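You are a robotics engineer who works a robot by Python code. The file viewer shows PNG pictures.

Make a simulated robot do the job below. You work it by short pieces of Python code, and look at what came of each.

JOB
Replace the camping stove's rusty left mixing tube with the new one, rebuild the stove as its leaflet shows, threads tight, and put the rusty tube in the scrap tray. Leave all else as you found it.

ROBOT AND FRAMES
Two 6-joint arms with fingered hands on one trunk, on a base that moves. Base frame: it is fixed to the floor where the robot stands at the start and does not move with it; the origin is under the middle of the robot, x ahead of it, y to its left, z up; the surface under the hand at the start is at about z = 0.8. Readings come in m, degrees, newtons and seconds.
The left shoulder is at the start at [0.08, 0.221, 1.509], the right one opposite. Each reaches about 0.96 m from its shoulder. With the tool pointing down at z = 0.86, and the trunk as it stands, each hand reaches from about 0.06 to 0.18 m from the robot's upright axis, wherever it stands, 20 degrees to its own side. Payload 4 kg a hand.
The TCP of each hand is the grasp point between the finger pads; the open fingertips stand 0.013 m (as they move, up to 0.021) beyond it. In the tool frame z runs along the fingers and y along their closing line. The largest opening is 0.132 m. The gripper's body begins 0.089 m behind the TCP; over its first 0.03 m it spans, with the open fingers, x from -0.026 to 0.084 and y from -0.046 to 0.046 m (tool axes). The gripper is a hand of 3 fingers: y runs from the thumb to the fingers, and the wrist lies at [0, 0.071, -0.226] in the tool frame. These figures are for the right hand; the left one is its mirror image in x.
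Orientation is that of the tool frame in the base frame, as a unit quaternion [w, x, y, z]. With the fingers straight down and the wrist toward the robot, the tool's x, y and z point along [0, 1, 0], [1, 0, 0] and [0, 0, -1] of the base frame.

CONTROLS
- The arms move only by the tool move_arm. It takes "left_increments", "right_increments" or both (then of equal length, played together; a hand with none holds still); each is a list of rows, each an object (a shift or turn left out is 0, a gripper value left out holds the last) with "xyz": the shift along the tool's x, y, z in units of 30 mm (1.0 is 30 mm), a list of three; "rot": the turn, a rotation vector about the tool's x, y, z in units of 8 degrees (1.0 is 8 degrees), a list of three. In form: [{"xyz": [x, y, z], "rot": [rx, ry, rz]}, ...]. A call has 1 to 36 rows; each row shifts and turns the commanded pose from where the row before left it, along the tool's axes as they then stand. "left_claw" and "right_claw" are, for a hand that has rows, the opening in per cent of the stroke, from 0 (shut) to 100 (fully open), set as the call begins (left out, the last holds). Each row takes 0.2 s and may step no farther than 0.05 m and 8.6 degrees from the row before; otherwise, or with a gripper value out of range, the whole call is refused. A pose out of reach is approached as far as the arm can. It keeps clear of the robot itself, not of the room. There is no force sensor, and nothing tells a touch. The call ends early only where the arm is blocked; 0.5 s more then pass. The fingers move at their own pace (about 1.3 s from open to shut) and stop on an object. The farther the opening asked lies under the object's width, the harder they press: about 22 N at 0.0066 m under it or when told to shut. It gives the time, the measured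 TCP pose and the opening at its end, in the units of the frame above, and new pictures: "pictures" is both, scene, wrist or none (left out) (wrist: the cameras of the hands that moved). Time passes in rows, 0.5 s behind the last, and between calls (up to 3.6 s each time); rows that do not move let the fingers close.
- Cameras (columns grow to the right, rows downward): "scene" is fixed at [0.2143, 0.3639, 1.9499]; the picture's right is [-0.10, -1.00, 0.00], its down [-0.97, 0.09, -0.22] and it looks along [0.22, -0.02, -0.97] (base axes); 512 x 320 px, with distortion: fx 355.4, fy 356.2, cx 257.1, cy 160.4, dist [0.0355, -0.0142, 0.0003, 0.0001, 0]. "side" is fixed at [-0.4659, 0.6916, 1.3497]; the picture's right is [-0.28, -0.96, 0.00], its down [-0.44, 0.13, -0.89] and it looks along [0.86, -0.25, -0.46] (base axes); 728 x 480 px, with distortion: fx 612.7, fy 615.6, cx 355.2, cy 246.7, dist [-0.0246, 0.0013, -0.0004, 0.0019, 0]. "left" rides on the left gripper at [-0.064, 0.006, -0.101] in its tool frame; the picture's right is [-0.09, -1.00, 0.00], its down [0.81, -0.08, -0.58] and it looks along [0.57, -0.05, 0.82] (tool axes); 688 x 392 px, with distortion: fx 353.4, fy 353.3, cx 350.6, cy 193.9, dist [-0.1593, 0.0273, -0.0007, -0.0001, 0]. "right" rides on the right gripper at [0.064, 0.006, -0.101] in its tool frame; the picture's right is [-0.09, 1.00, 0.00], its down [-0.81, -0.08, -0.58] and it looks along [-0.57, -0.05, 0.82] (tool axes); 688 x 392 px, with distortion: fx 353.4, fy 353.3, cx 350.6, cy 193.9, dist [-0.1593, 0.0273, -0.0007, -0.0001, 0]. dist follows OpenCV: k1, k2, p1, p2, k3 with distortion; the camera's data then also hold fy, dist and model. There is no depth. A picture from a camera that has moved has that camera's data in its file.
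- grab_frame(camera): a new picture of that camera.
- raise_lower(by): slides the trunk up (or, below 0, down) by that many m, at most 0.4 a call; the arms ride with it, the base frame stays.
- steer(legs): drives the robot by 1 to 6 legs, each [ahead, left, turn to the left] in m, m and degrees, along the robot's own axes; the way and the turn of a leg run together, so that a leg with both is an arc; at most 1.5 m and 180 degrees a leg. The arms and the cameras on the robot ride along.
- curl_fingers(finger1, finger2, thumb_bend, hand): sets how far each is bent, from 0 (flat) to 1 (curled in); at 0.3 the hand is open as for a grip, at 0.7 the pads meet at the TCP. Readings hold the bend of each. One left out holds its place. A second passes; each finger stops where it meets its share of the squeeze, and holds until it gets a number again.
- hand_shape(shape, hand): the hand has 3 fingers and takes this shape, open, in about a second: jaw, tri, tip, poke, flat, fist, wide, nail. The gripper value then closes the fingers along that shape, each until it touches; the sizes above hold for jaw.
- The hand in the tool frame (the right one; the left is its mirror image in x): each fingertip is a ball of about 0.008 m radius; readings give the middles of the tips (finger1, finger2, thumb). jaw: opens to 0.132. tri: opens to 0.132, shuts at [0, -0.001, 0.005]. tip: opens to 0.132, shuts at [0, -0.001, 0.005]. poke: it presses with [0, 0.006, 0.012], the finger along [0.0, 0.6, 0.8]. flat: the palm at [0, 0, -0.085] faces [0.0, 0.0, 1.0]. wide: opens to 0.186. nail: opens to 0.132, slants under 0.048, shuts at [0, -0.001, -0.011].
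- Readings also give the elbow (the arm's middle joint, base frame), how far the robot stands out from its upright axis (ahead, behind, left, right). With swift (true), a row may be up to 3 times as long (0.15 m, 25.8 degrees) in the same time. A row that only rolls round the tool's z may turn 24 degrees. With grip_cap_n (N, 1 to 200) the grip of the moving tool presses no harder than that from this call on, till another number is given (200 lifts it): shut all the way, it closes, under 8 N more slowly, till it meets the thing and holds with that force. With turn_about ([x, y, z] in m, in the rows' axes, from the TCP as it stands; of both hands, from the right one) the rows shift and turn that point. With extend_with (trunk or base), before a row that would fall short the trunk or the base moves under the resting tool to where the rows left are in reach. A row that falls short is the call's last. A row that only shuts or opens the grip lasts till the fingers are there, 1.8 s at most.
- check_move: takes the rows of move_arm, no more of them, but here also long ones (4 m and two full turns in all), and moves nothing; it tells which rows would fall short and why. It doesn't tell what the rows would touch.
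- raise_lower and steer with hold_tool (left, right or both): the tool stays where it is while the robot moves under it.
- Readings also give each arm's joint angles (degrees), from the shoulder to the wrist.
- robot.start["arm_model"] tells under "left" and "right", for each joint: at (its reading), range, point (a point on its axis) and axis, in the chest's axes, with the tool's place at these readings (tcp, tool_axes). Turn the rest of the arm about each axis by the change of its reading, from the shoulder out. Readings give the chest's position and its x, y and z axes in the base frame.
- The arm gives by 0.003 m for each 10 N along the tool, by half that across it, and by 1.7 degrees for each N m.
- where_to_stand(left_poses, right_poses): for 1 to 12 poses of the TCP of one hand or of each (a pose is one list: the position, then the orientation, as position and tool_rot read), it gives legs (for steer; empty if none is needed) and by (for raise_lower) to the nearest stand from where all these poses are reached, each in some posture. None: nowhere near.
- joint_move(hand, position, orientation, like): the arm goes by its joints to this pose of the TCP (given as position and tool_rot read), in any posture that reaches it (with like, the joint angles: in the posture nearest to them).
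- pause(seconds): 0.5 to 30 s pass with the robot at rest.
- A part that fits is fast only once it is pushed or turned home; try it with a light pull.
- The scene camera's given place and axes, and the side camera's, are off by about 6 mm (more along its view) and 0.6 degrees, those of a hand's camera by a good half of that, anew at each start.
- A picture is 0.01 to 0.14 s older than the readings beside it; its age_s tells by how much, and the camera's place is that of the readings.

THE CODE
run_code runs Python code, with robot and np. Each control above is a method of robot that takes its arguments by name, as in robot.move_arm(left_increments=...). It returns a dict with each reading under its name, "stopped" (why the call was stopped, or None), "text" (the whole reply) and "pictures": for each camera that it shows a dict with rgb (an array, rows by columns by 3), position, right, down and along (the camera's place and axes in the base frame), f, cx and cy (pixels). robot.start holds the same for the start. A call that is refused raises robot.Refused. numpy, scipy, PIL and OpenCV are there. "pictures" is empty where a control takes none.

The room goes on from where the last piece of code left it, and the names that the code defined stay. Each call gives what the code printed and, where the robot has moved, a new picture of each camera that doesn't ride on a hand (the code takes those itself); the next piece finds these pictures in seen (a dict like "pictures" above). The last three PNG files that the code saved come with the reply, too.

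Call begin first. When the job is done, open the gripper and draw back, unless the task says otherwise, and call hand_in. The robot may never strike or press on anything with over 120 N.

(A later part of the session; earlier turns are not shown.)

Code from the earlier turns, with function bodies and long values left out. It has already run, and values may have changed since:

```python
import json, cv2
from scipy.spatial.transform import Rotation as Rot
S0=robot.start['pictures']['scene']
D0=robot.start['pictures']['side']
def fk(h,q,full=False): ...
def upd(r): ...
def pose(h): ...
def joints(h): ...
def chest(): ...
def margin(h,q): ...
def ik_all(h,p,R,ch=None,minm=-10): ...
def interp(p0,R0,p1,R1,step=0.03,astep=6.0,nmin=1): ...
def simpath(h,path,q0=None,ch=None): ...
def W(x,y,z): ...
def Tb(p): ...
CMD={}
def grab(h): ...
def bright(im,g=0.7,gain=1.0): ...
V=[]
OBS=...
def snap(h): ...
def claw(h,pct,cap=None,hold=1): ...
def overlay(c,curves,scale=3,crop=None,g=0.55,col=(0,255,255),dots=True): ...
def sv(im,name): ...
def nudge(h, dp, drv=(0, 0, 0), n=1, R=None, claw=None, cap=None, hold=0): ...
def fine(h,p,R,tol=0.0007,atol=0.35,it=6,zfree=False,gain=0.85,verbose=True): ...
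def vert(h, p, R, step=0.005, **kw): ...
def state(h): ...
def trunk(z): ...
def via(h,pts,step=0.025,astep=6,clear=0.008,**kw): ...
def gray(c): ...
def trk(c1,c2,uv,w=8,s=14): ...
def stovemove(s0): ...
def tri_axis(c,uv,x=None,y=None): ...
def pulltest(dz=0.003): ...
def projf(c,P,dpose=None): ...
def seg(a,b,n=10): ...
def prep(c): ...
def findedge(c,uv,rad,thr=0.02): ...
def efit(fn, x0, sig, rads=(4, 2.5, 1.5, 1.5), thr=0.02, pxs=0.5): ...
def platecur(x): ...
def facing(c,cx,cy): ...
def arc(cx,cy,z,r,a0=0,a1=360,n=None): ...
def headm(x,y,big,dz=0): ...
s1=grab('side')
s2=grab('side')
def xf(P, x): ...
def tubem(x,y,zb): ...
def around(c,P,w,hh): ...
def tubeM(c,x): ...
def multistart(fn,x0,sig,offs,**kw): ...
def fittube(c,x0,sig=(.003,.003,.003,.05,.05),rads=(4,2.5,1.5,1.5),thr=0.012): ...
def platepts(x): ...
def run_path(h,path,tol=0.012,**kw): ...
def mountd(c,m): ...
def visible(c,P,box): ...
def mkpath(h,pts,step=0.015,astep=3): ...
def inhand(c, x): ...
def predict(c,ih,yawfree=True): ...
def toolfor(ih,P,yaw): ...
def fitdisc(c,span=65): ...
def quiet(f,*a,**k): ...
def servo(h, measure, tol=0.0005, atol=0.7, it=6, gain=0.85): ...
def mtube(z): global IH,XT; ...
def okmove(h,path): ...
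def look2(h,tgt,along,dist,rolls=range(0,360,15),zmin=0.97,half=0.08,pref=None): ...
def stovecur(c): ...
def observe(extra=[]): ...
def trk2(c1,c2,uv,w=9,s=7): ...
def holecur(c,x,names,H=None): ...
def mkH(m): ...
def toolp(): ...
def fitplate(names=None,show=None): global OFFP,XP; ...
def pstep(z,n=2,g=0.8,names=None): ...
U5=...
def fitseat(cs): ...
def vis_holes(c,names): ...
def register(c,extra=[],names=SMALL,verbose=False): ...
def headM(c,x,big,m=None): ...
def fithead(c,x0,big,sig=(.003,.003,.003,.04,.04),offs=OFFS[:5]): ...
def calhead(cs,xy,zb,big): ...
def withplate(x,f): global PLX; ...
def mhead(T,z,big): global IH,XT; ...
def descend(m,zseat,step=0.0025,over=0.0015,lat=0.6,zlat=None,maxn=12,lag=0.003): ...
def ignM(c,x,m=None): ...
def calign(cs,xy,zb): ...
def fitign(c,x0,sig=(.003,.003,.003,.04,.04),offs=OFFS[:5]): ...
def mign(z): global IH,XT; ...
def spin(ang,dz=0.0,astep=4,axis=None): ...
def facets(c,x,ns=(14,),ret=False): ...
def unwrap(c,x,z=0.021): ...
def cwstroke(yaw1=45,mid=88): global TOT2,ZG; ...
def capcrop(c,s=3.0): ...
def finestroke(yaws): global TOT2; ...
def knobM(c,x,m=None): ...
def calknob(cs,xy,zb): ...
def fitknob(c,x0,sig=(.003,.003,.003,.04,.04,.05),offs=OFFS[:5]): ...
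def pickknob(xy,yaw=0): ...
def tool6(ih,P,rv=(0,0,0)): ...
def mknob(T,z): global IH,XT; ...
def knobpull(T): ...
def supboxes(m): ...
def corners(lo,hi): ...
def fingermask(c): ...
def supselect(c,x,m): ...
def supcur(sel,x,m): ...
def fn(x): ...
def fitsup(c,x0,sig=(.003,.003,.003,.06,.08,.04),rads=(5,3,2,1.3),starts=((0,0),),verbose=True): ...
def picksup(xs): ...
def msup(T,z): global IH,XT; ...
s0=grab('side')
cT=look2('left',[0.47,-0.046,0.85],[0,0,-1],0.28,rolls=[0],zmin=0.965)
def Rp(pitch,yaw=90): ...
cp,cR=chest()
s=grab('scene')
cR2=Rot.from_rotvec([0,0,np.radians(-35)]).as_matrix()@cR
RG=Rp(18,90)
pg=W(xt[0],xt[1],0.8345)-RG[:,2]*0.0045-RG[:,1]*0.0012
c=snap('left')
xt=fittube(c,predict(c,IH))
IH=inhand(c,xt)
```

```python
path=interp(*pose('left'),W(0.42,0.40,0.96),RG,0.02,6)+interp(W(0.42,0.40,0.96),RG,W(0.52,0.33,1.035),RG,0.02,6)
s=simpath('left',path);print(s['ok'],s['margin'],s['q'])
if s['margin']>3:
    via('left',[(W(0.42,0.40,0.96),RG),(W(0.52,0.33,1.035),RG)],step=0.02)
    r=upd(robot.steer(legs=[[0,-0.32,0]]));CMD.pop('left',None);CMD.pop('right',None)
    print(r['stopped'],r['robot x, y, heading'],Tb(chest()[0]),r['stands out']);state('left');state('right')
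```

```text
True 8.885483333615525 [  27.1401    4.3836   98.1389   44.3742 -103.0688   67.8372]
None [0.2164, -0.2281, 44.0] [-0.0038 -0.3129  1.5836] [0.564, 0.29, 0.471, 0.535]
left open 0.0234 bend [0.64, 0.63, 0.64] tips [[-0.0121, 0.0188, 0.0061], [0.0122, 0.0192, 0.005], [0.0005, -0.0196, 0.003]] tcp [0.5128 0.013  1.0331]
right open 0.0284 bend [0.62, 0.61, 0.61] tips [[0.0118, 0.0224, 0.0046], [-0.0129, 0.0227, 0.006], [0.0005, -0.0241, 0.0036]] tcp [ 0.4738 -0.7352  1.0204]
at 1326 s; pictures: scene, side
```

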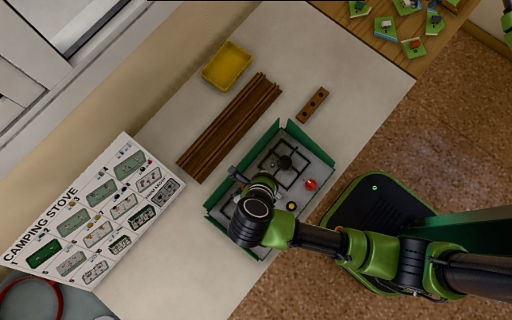

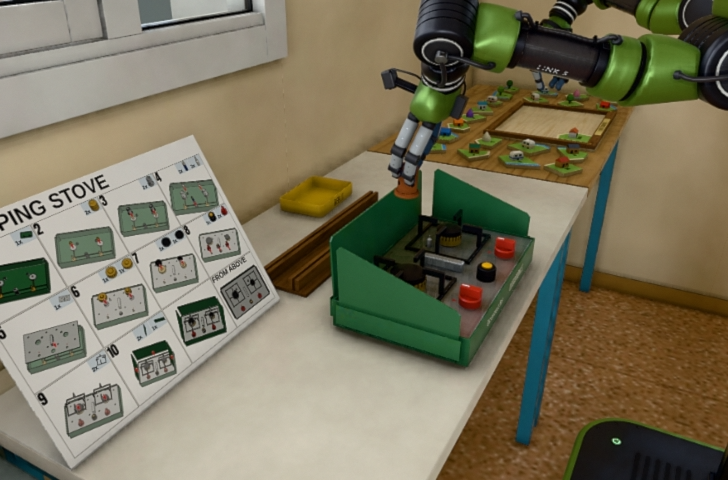

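```python
r=upd(robot.steer(legs=[[0,0,-34]]));CMD.pop('left',None);CMD.pop('right',None)
print(r['stopped'],r['robot x, y, heading'],Tb(chest()[0]),r['stands out']);state('left');state('right')
c=snap('left');xt=fittube(c,predict(c,IH));IH=inhand(c,xt)
sv(overlay(c,tubeM(c,xt),2),'a.png');print(joints('left'),Tb(pose('left')[1][:,1]),Tb(pose('left')[1][:,2]))
```

```text
None [0.2183, -0.226, 10.5] [-0.0025 -0.3166  1.582 ] [0.564, 0.29, 0.47, 0.537]
left open 0.023 bend [0.64, 0.64, 0.64] tips [[-0.0119, 0.0183, 0.0039], [0.012, 0.019, 0.004], [0.0001, -0.018, 0.0039]] tcp [ 0.6072 -0.3309  1.0324]
right open 0.0284 bend [0.62, 0.61, 0.61] tips [[0.0118, 0.0224, 0.0046], [-0.0129, 0.0227, 0.006], [0.0005, -0.0241, 0.0036]] tcp [ 0.1607 -0.9312  1.0209]
tube bottom [ 0.6114 -0.331   0.9965] tilt [-1.1 -2.2] {'n': 56, 'of': 58, 'rms': 0.21} rel tcp mm [  3.    0.5 -36.3]
[  27.2    3.6   99.2   44.3 -102.8   67.8] [0.5509 0.8346 0.0033] [ 0.2622 -0.1693 -0.95  ]
at 1328 s; pictures: scene, side, a.png
```

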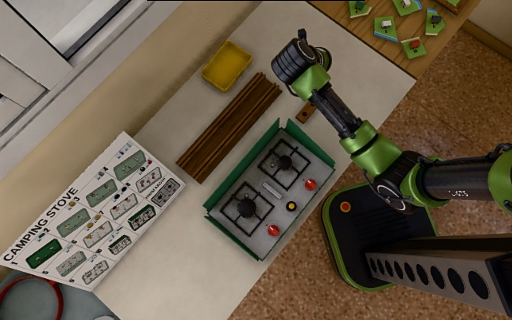

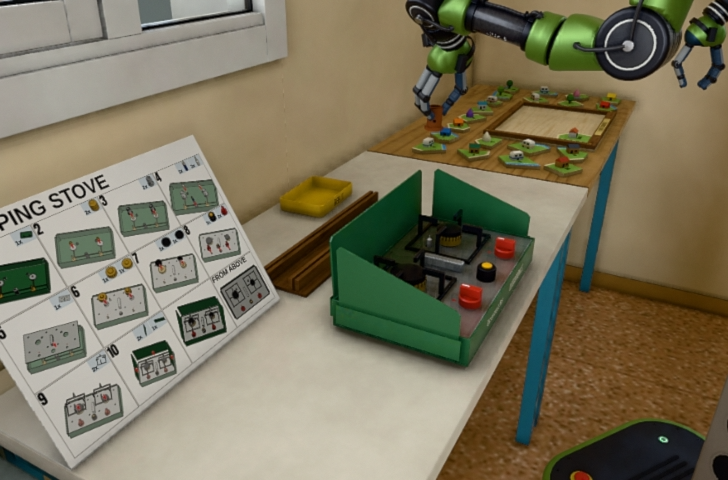

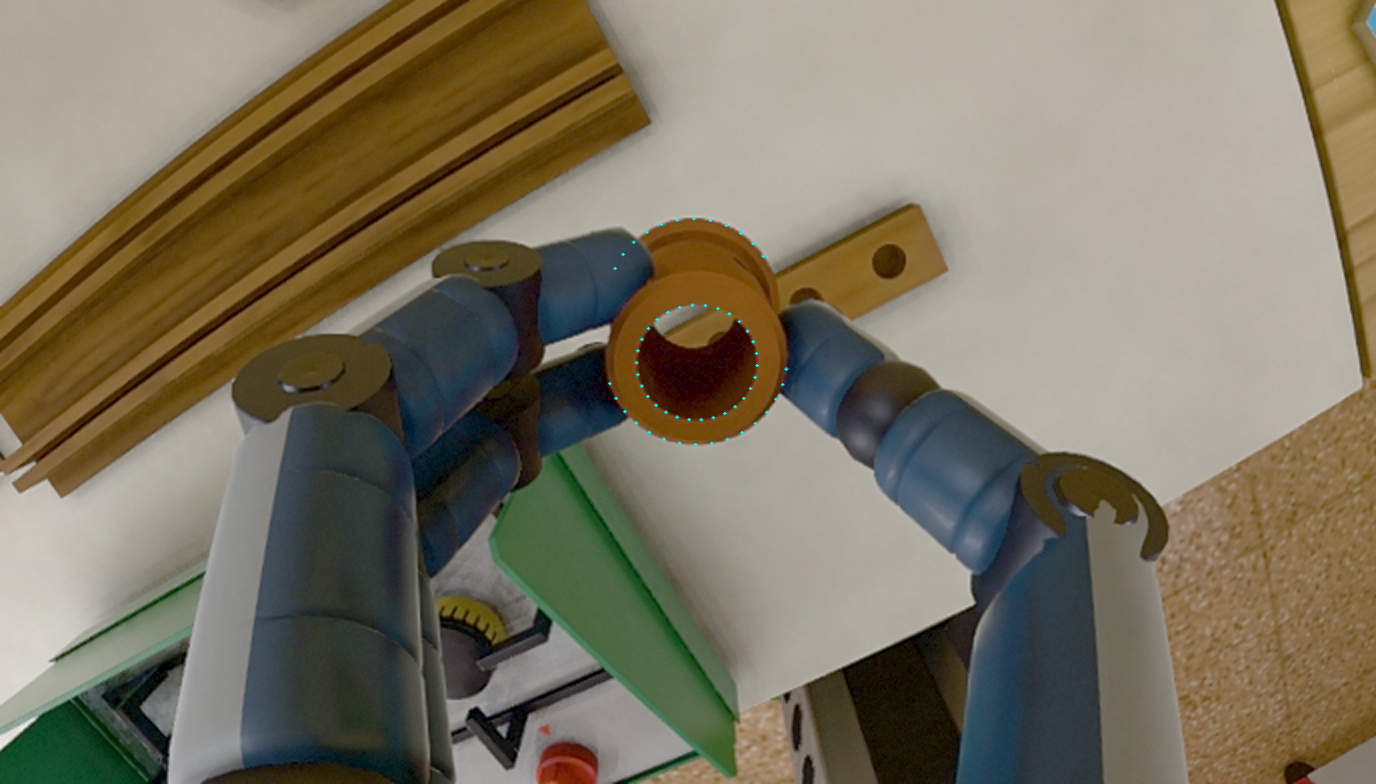

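```python
OBS['sill']=([0.89,-0.7,1.13],[1.2,1.0,2.0]);OBS['rack']=([0.665,-0.345,0.8],[0.785,0.09,0.835])
def tryvia(P,R,step=0.02):
    s=simpath('left',interp(*pose('left'),W(*P),R,step,6));print(P,s['ok'],round(s['margin'],1),s['q'].round(0));assert s['ok'] and s['margin']>4
    via('left',[(W(*P),R)],step=step)
tryvia((0.72,-0.29,1.035),RG)
trunk(1.50);state('left');state('right')
tryvia((0.79,-0.29,0.995),RG)
trunk(1.42);state('left');state('right')
tryvia((0.85,-0.29,0.915),RG,0.012)
c=snap('left');xt=fittube(c,predict(c,IH));IH=inhand(c,xt)
sv(overlay(c,tubeM(c,xt),2),'a.png');CT1=c
```

```text
(0.72, -0.29, 1.035) True 15.4 [ 30.  13.  87.  39. -81.  89.]
left open 0.0231 bend [0.64, 0.64, 0.64] tips [[-0.0119, 0.0183, 0.0039], [0.012, 0.019, 0.004], [0.0005, -0.0175, 0.0024]] tcp [ 0.7198 -0.2923  0.9535]
right open 0.0284 bend [0.62, 0.61, 0.61] tips [[0.0118, 0.0224, 0.0046], [-0.0129, 0.0227, 0.006], [0.0005, -0.0241, 0.0036]] tcp [ 0.1605 -0.9322  0.9395]
(0.79, -0.29, 0.995) True 32.8 [ 30.  25.  76.  39. -82.  89.]
left open 0.0231 bend [0.64, 0.64, 0.64] tips [[-0.0119, 0.0183, 0.0039], [0.012, 0.019, 0.004], [0.0005, -0.0175, 0.0024]] tcp [ 0.7889 -0.2894  0.9149]
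right open 0.0284 bend [0.62, 0.61, 0.61] tips [[0.0118, 0.0224, 0.0046], [-0.0129, 0.0227, 0.006], [0.0005, -0.0241, 0.0036]] tcp [ 0.1591 -0.9309  0.8584]
(0.85, -0.29, 0.915) True 32.9 [ 31.  37.  58.  40. -77.  84.]
tube bottom [ 0.8488 -0.2888  0.876 ] tilt [-1.4 -0.2] {'n': 57, 'of': 58, 'rms': 0.22} rel tcp mm [ -0.2   1.3 -37.8]
at 1337 s; pictures: scene, side, a.png
```

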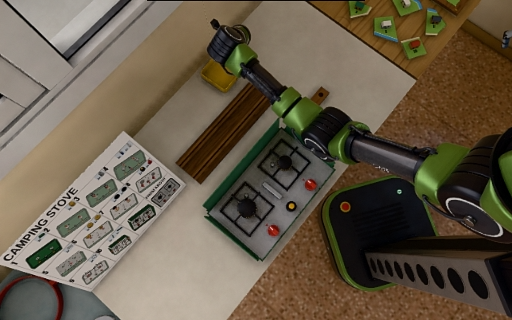

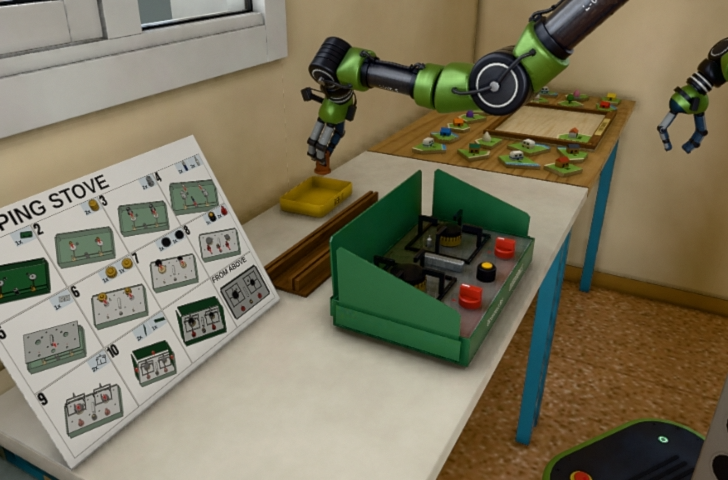

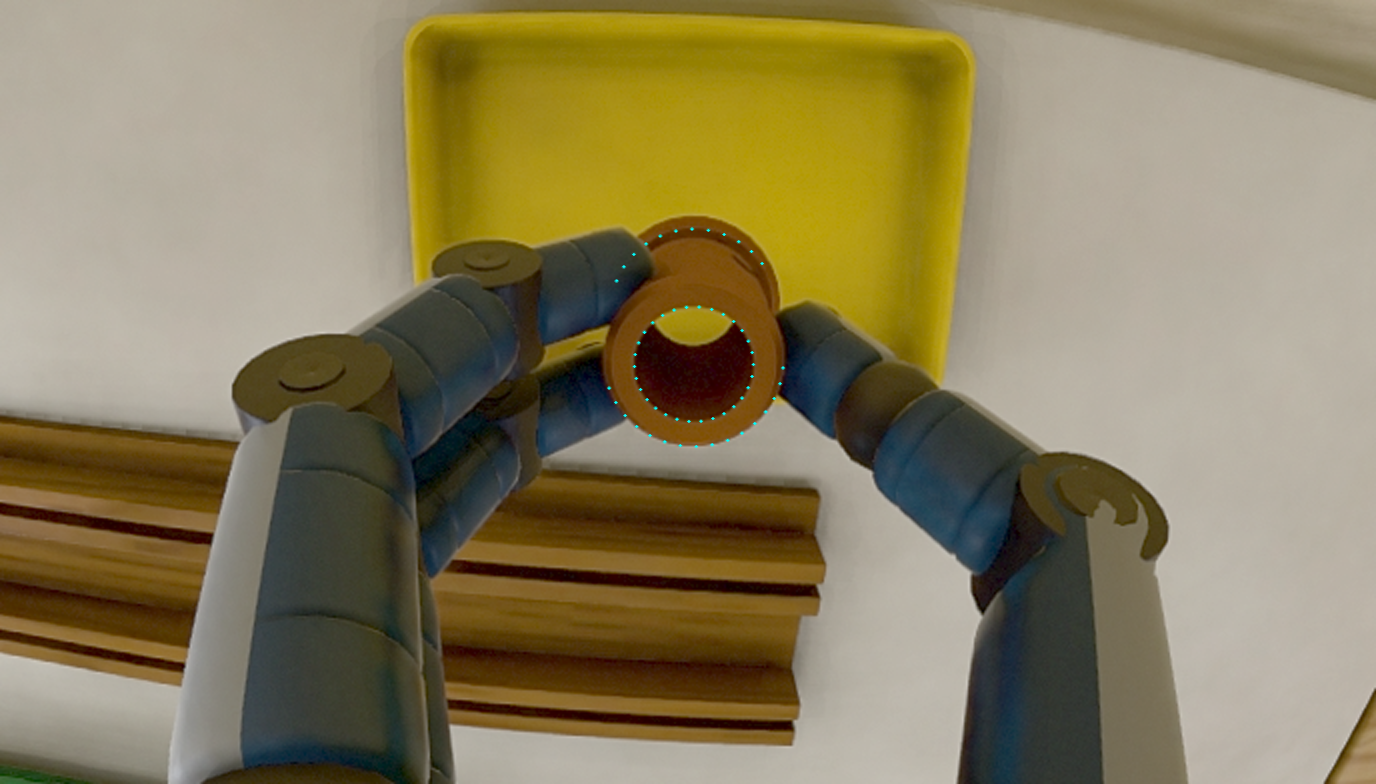

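```python
def hit(c,u,v,z):
    from scipy.optimize import least_squares
    f=lambda p:projf(c,np.array([[p[0],p[1],z]]))[0]-[u,v]
    return least_squares(f,[0.86,-0.29]).x
for u,v in ((404,14),(976,28),(940,385),(415,270),(600,362),(790,402)):
    print((u,v),hit(c,u/2,v/2,0.832))
xt=fittube(c,np.r_[xt[0]+0.003,xt[1],xt[2]+0.001,np.radians([-1.6,-3])],sig=(.002,.002,.002,.02,.02),rads=(2.5,1.5,1.5));IH=inhand(c,xt)
sv(overlay(c,tubeM(c,xt),2),'a.png')
```

```text
(404, 14) [ 0.9174 -0.2046]
(976, 28) [ 0.9285 -0.3621]
(940, 385) [ 0.8246 -0.3684]
(415, 270) [ 0.8468 -0.209 ]
(600, 362) [ 0.8234 -0.2643]
(790, 402) [ 0.8155 -0.3223]
tube bottom [ 0.8518 -0.2884  0.8777] tilt [-0.9 -3.5] {'n': 55, 'of': 58, 'rms': 0.22} rel tcp mm [  2.8   1.8 -36.1]
at 1337 s; pictures: a.png
```

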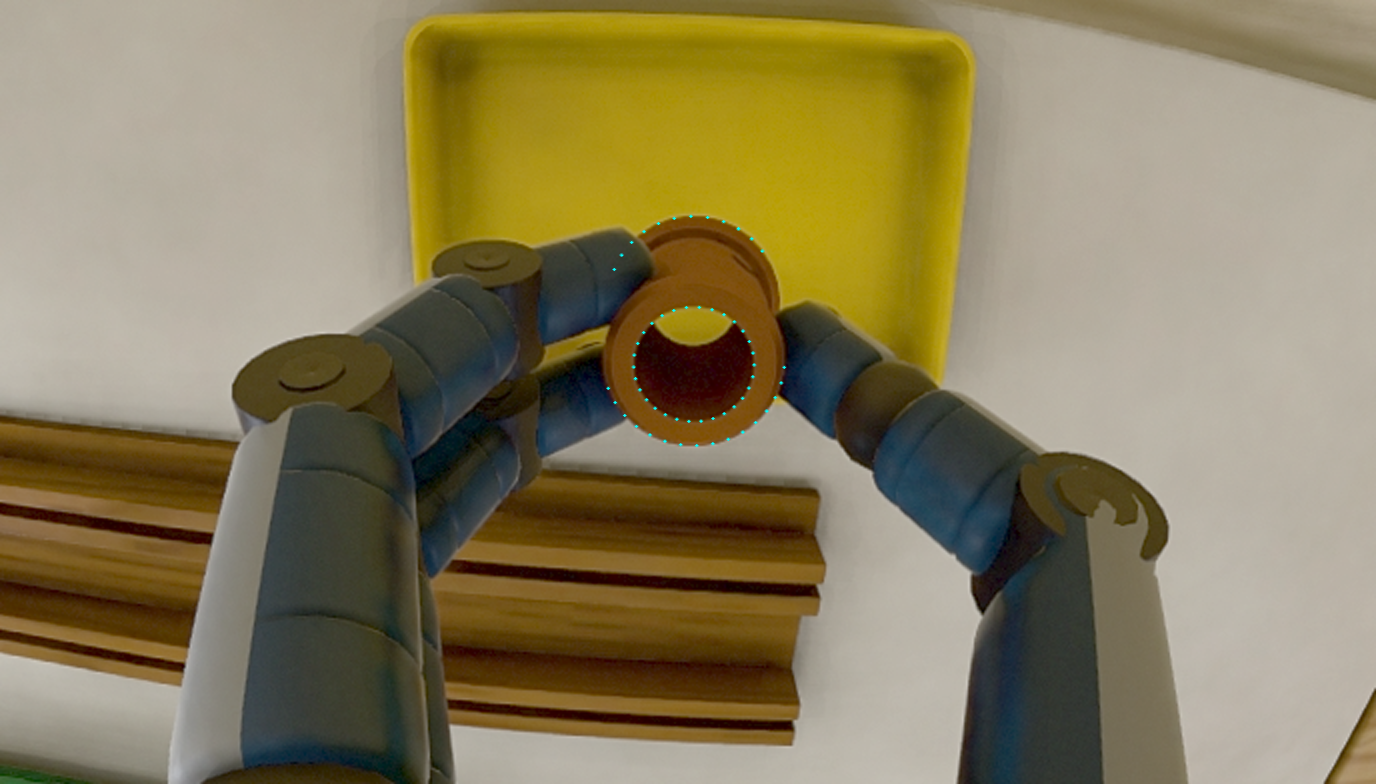

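```python
TT=np.array([0.860,-0.288])
p,R=tool6(IH,(TT[0],TT[1],0.85));s=simpath('left',interp(*pose('left'),tool6(IH,(TT[0],TT[1],0.80))[0],R,0.01,6));print(s['ok'],s['margin'],s['q'])
assert s['ok'] and s['margin']>5
vert('left',p,R,step=0.008)
p,R=tool6(IH,(TT[0],TT[1],0.814));vert('left',p,R,step=0.005)
def mt(c):
    global IH,XT
    x,info=efit(lambda x:[(c,P,None) for P in tubeM(c,x)],predict(c,IH),(.001,.001,.001,.02,.02),rads=(2.5,1.5,1.5),thr=0.012);IH=inhand(c,x);XT=x;print('   ',info,'tcp',Tb(c['ftp']),end='')
    return x[:3],np.r_[0,0,0.],np.degrees(np.r_[-x[3:5],0])
c=snap('left');print(mt(c))
c=descend(mt,0.8025,step=0.002,over=0.001,lag=0.0028)
sv(overlay(c,tubeM(c,XT),2),'a.png');state('left')
```

```text
True 17.835790350139938 [ 30.774   50.1672  19.8358  44.8036 -61.545   69.2148]
    {'n': 56, 'of': 58, 'rms': 0.31} tcp [ 0.86   -0.2902  0.8482](array([ 0.8607, -0.2879,  0.812 ]), array([0., 0., 0.]), array([0.0152, 0.3732, 0.    ]))
    {'n': 56, 'of': 58, 'rms': 0.26} tcp [ 0.8598 -0.2908  0.848 ] cmd 0.8100 part [ 0.8606 -0.2885  0.8118] err [0. 0.] [0.1 0.5 0. ] open 0.0231
    {'n': 56, 'of': 58, 'rms': 0.28} tcp [ 0.8607 -0.2913  0.8461] cmd 0.8080 part [ 0.8616 -0.2889  0.8099] err [0. 0.] [-0.2  0.7  0. ] open 0.023
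    {'n': 56, 'of': 58, 'rms': 0.26} tcp [ 0.8593 -0.2905  0.844 ] cmd 0.8060 part [ 0.8604 -0.2877  0.8076] err [0. 0.] [-1.5  0.9  0. ] open 0.0224
    {'n': 56, 'of': 58, 'rms': 0.3} tcp [ 0.8608 -0.291   0.8421] cmd 0.8040 part [ 0.8619 -0.2884  0.8057] err [0. 0.] [-1.2  0.9  0. ] open 0.0224
    {'n': 55, 'of': 58, 'rms': 0.26} tcp [ 0.8607 -0.2902  0.8414] cmd 0.8020 part [ 0.8617 -0.2879  0.8054] err [0. 0.] [-0.2  0.9  0. ] open 0.023
left open 0.023 bend [0.64, 0.64, 0.64] tips [[-0.0119, 0.0183, 0.0039], [0.012, 0.019, 0.004], [0.0005, -0.0184, 0.0026]] tcp [ 0.8609 -0.2903  0.8422]
at 1345 s; pictures: scene, side, a.png
```

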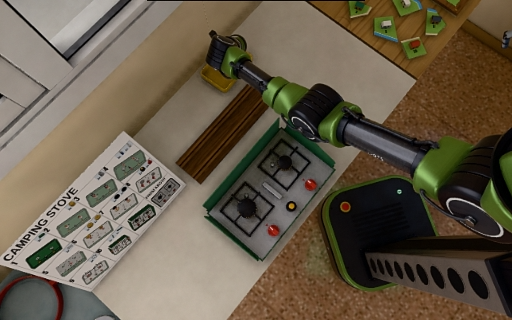

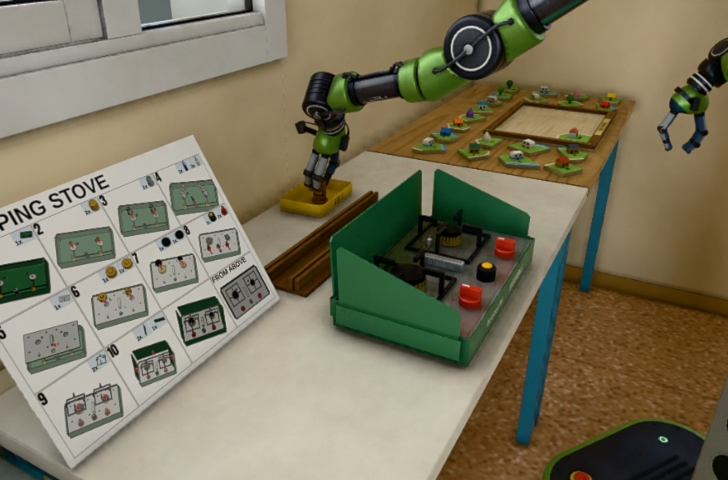

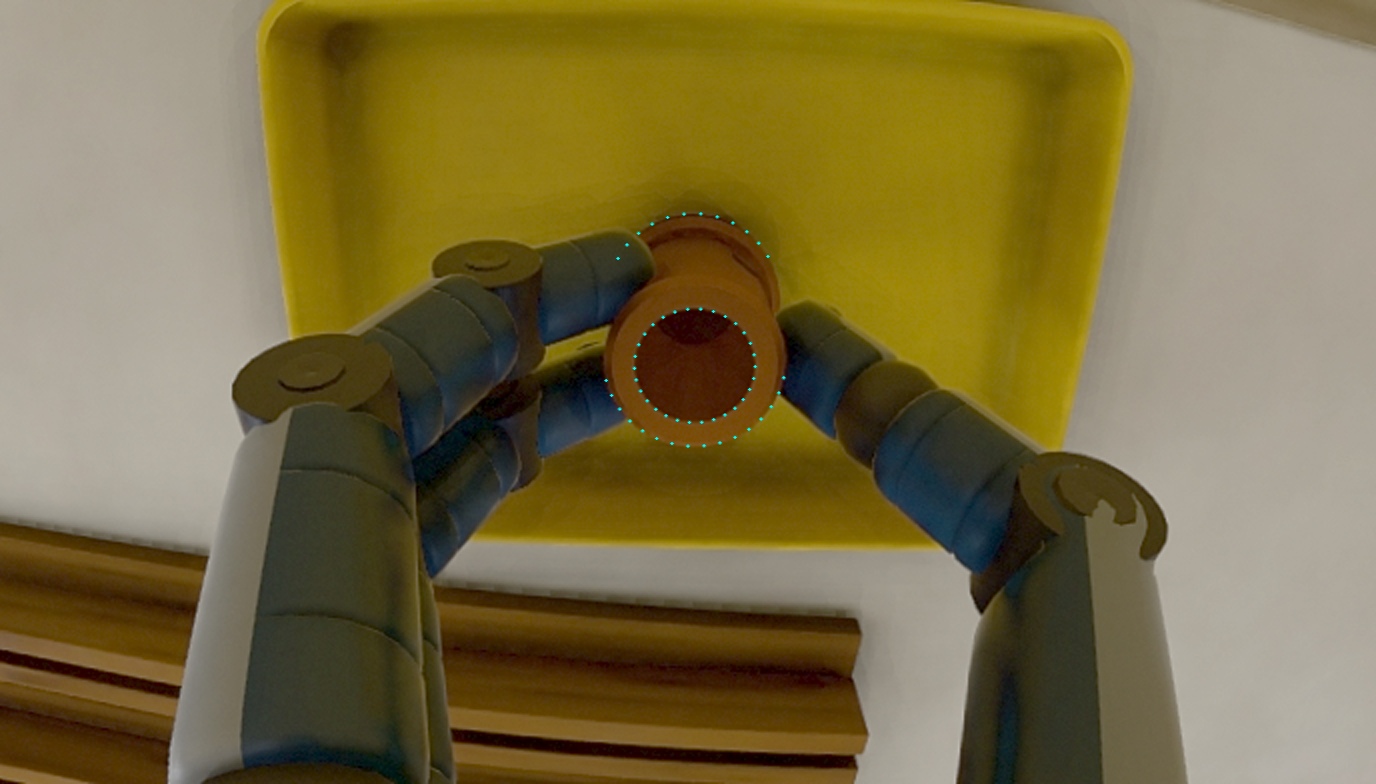

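```python
z0=XT[2];nudge('left',(0,0,-0.002),n=2);c=snap('left');print(mt(c))
if z0-XT[2]<0.0012:
    nudge('left',(0,0,0.002),n=2)
    claw('left',38);upd(robot.pause(seconds=0.5));state('left')
    c=snap('left');xt=fittube(c,XT,sig=(.002,.002,.002,.02,.02))
    nudge('left',(0,0,0.07),n=10);c=snap('left');xt=fittube(c,xt,sig=(.002,.002,.002,.02,.02))
sv(overlay(c,tubeM(c,xt),2),'a.png');state('left')
```

```text
{'n': 56, 'of': 58, 'rms': 0.22} tcp [ 0.8608 -0.2903  0.8412](array([ 0.8618, -0.2879,  0.8054]), array([0., 0., 0.]), array([-0.057 ,  0.9252,  0.    ]))
left open 0.0502 bend [0.55, 0.55, 0.55] tips [[-0.0117, 0.0312, 0.0041], [0.0124, 0.0322, 0.0047], [-0.0007, -0.0341, 0.0045]] tcp [ 0.8594 -0.2897  0.8399]
tube bottom [ 0.8617 -0.2879  0.8057] tilt [ 0.3 -0.9] {'n': 58, 'of': 58, 'rms': 0.21} rel tcp mm [  1.1   1.9 -34.2]
tube bottom [ 0.8617 -0.2874  0.8031] tilt [ 0.2 -0.9] {'n': 58, 'of': 58, 'rms': 0.24} rel tcp mm [   2.4    2.1 -105.6]
left open 0.0502 bend [0.55, 0.55, 0.55] tips [[-0.0117, 0.0312, 0.0041], [0.0124, 0.0322, 0.0047], [-0.0007, -0.0341, 0.0045]] tcp [ 0.8584 -0.2901  0.9099]
at 1350 s; pictures: scene, side, a.png
```

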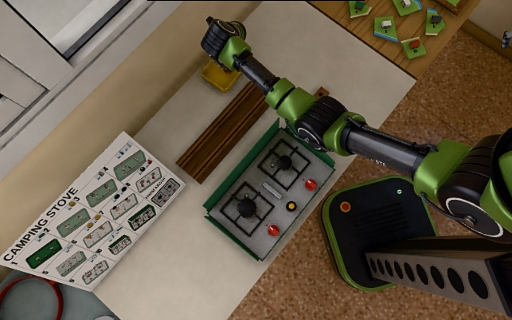

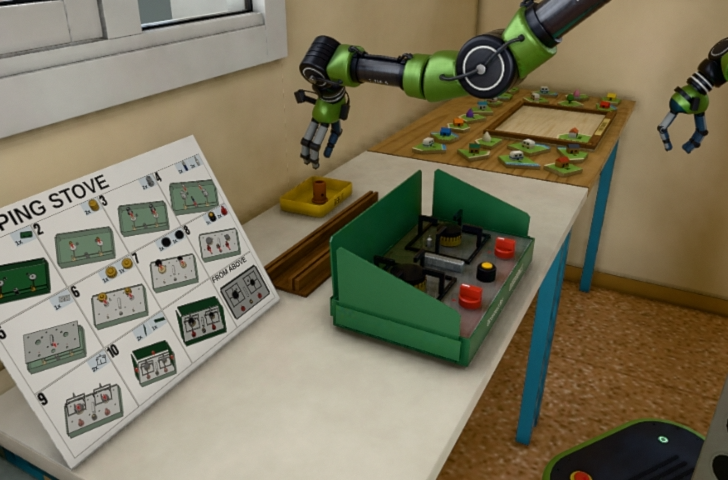

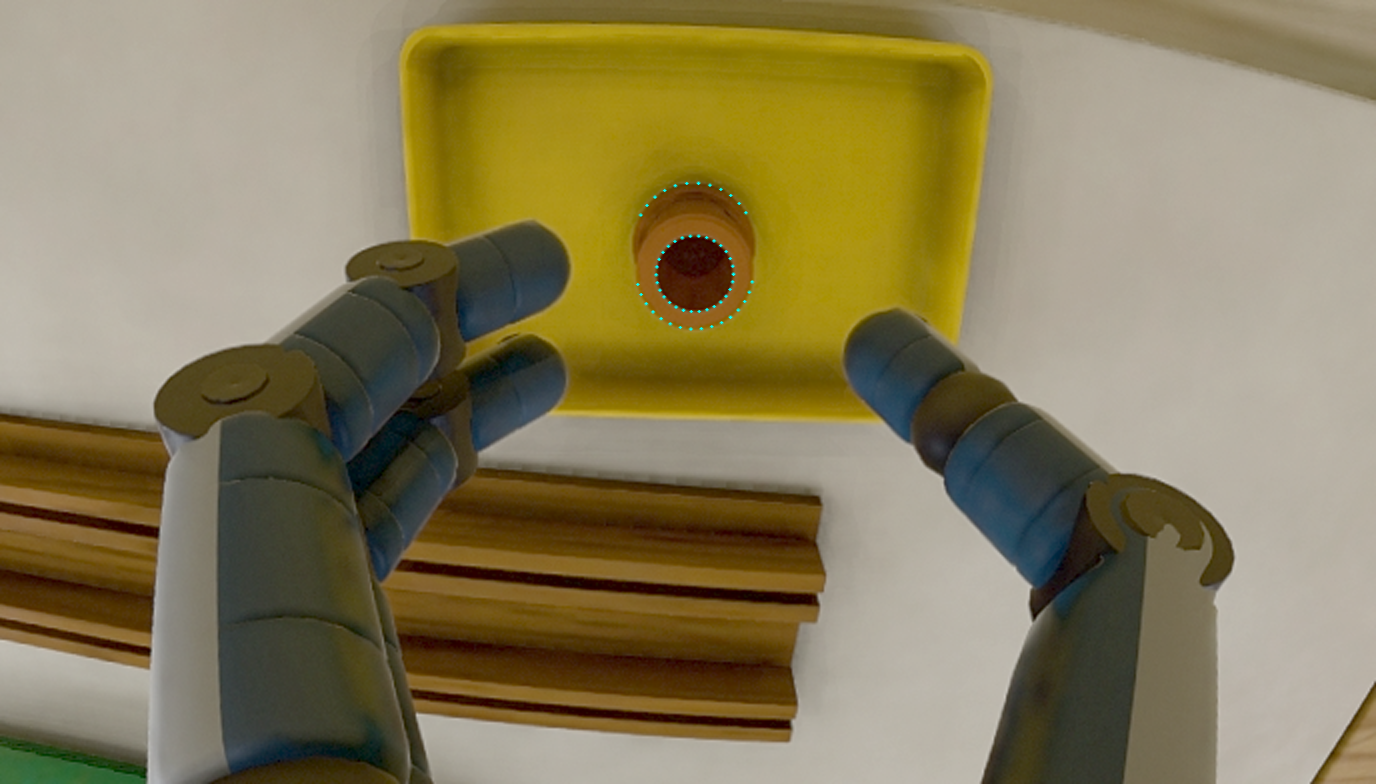

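```python
tryvia((0.74,-0.31,0.925),RG)
trunk(1.583)
tryvia((0.56,-0.46,1.02),Rp(18,60))
claw('left',100);claw('right',100);upd(robot.pause(seconds=2));state('left');state('right')
s=grab('scene');d=grab('side')
up=lambda im,k:cv2.resize(bright(np.asarray(im),0.7),None,fx=k,fy=k,interpolation=cv2.INTER_CUBIC)
sv(np.vstack([up(S0['rgb'],2),up(s['rgb'],2)]),'a.png')
sv(np.vstack([up(D0['rgb'][100:400,150:660],2.4),up(d['rgb'][100:400,150:660],2.4)]),'b.png')
df=lambda a,b:np.clip(np.abs(cv2.GaussianBlur(np.asarray(a).astype(float),(0,0),0.8)-cv2.GaussianBlur(np.asarray(b).astype(float),(0,0),0.8))*4,0,255).astype(np.uint8)
sv(np.vstack([cv2.resize(df(S0['rgb'],s['rgb']),(1092,682)),cv2.resize(df(D0['rgb'],d['rgb']),(1092,720))]),'c.png');print(stovemove(D0))
```

```text
(0.74, -0.31, 0.925) True 29.8 [ 28.  18.  89.  38. -85.  95.]
(0.56, -0.46, 1.02) True 28.0 [  7.   2.  98.  41. -85.  83.]
left open 0.1309 bend [0.3, 0.3, 0.3] tips [[-0.0123, 0.0735, 0.0052], [0.0122, 0.0731, 0.005], [-0.0001, -0.0751, 0.0039]] tcp [ 0.5575 -0.4603  1.0201]
right open 0.132 bend [0.3, 0.29, 0.28] tips [[0.0119, 0.0742, 0.0052], [-0.0115, 0.0741, 0.0058], [-0.0001, -0.0749, 0.0043]] tcp [ 0.1583 -0.9328  1.023 ]
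[array([-0. ,  0.1]), array([-0.1,  0.1])]
at 1364 s; pictures: scene, side, a.png, b.png, c.png
```

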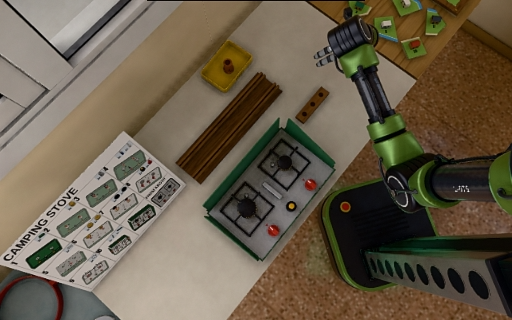

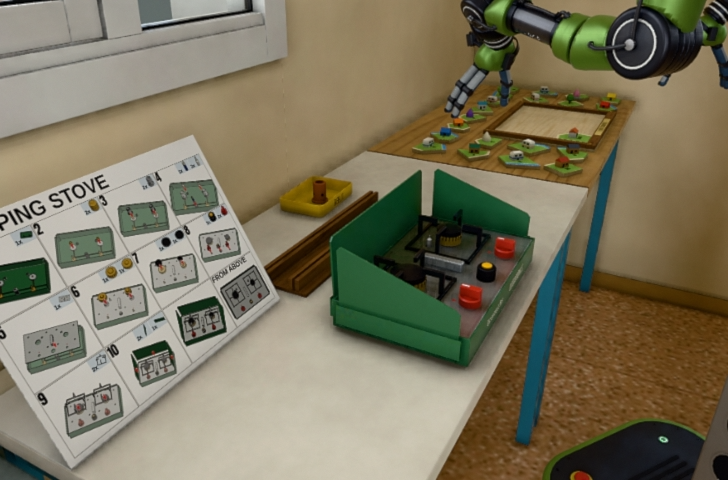

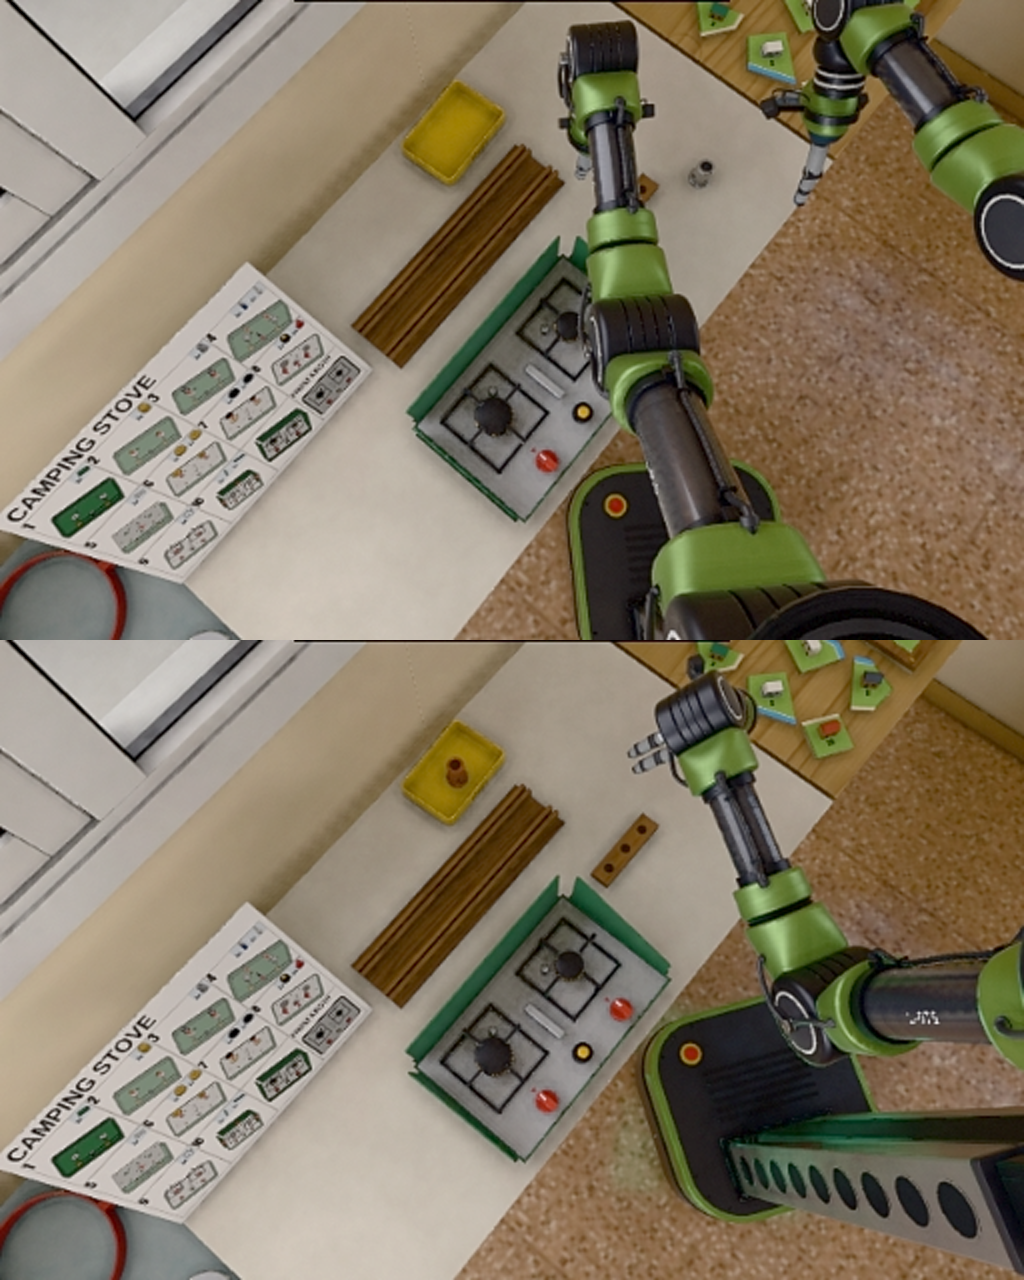

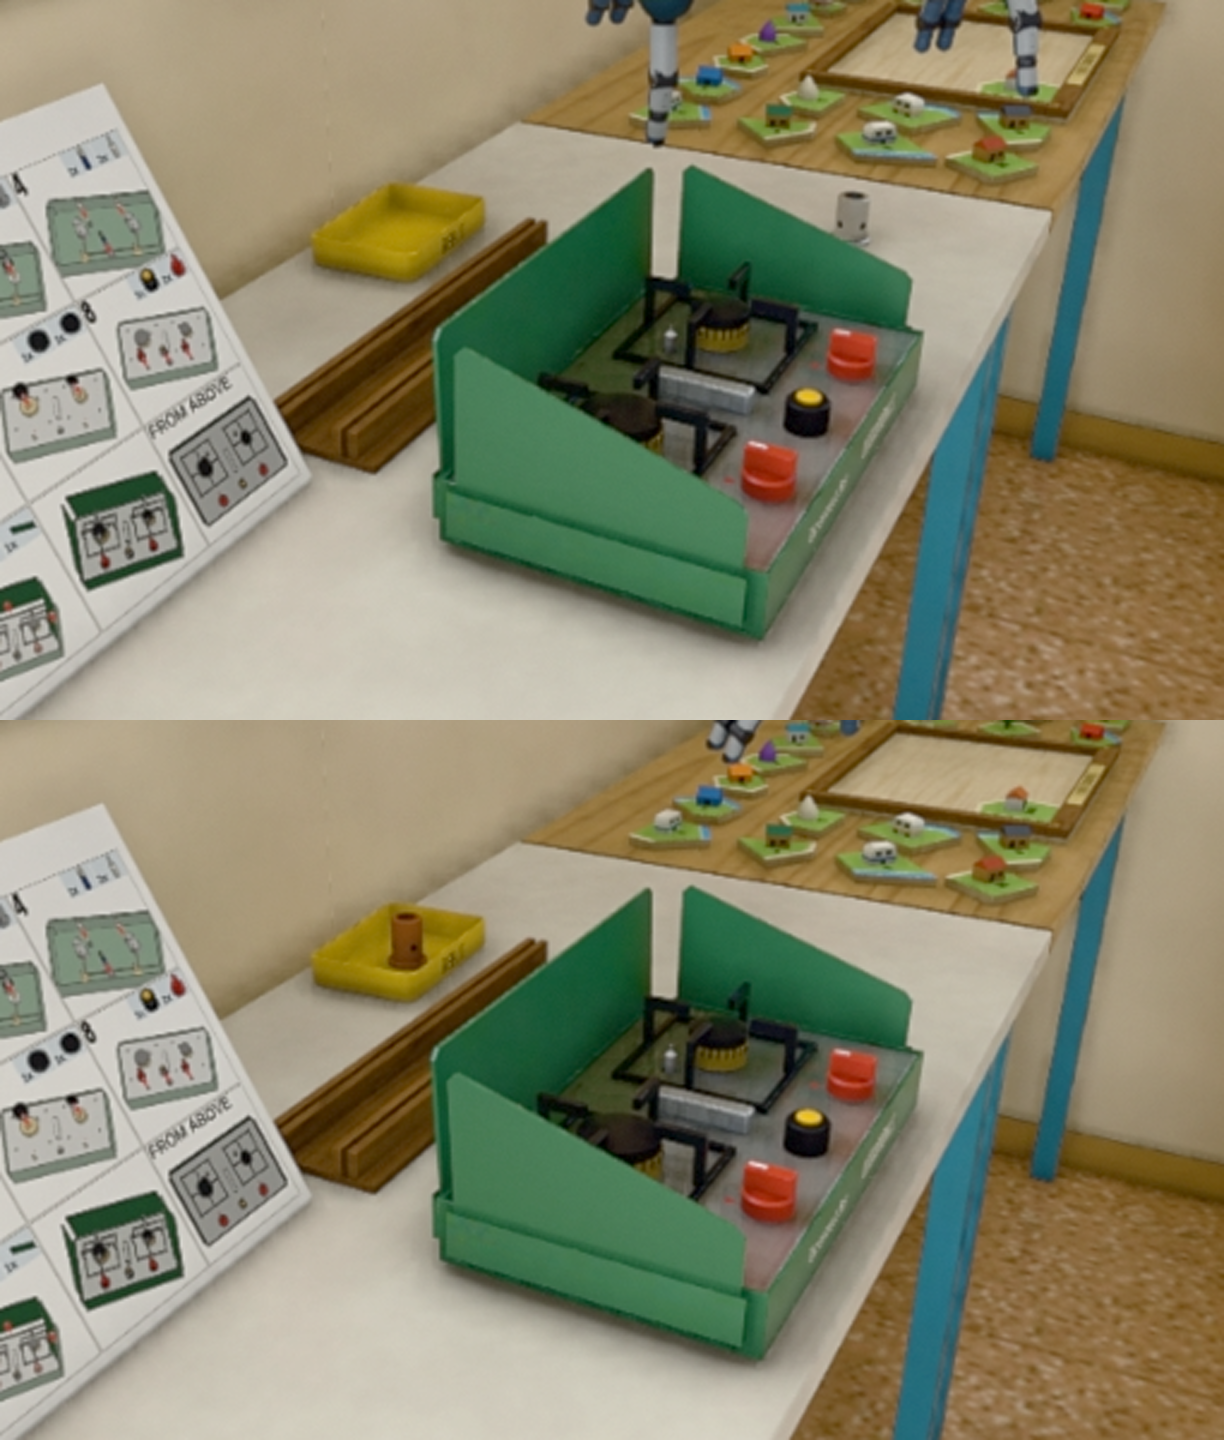

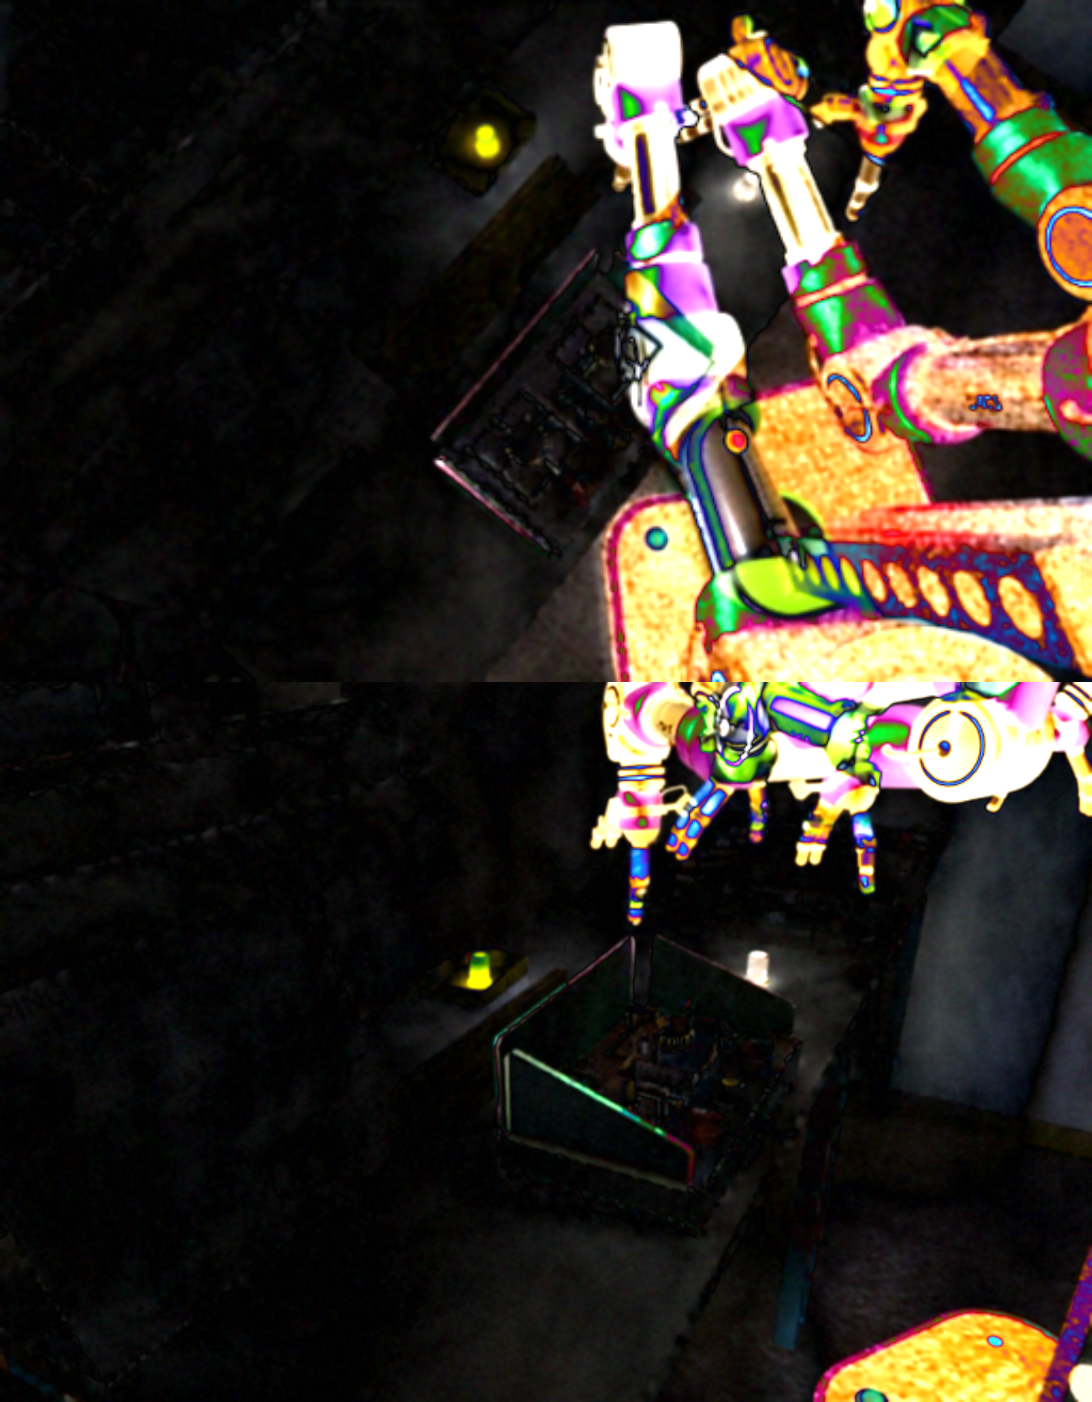

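```python
tiles=[]
for n,im in (('start',D0),('s1',s1),('s2',s2),('s0',s0),('now',d)):
    t=cv2.resize(bright(np.asarray(im['rgb']),0.7)[220:350,315:375],None,fx=5,fy=5,interpolation=cv2.INTER_CUBIC);cv2.putText(t,n,(5,25),0,0.9,(255,0,0),2);tiles.append(t)
    print(n,[trk(D0,im,u,6,8)[:2] for u in ((342,247),(334,237),(420,172),(438,171),(526,214),(457,311))])
sv(np.hstack(tiles),'a.png')
tl=[]
for n,c in (('V0',V[0]),('V4',V[4]),('V6',V[6]),('V8',V[8]),('V9',V[9]),('U5',U5[0]),('now',cT)):
    t=overlay(c,[np.array([[0.573,0.1385,0.947]]),np.array([[0.573,-0.2325,0.947]]),np.array([[0.586,0.123,0.947]]),np.array([[0.586,-0.217,0.947]])],2)[0:200];cv2.putText(t,n,(650,60),0,1.2,(255,0,0),2);tl.append(t)
sv(np.vstack(tl),'b.png')
```

```text
start [array([-0.,  0.]), array([-0., -0.]), array([0., 0.]), array([-0., -0.]), array([ 0., -0.]), array([ 0.1, -0.1])]
s1 [array([-3. ,  2.3]), array([-0.3, -0.4]), array([ 2. , -6.7]), array([0.3, 0.9]), array([-0.1,  0.1]), array([ 4.9, -3. ])]
s2 [array([-3. ,  2.3]), array([-0.3, -0.4]), array([ 4., -8.]), array([-5. , -3.9]), array([-0.1,  0.1]), array([ 8., -1.])]
s0 [array([-3. ,  2.3]), array([-1. , -0.1]), array([-0.6,  0.2]), array([-0.1,  0.2]), array([-0.1,  0.1]), array([2.8, 2.2])]
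now [array([-3. ,  2.2]), array([-1.1, -0.2]), array([-0.7,  0.2]), array([-0.1,  0.2]), array([-0.1,  0.1]), array([ 0.2, -0.3])]
at 1364 s; pictures: a.png, b.png
```

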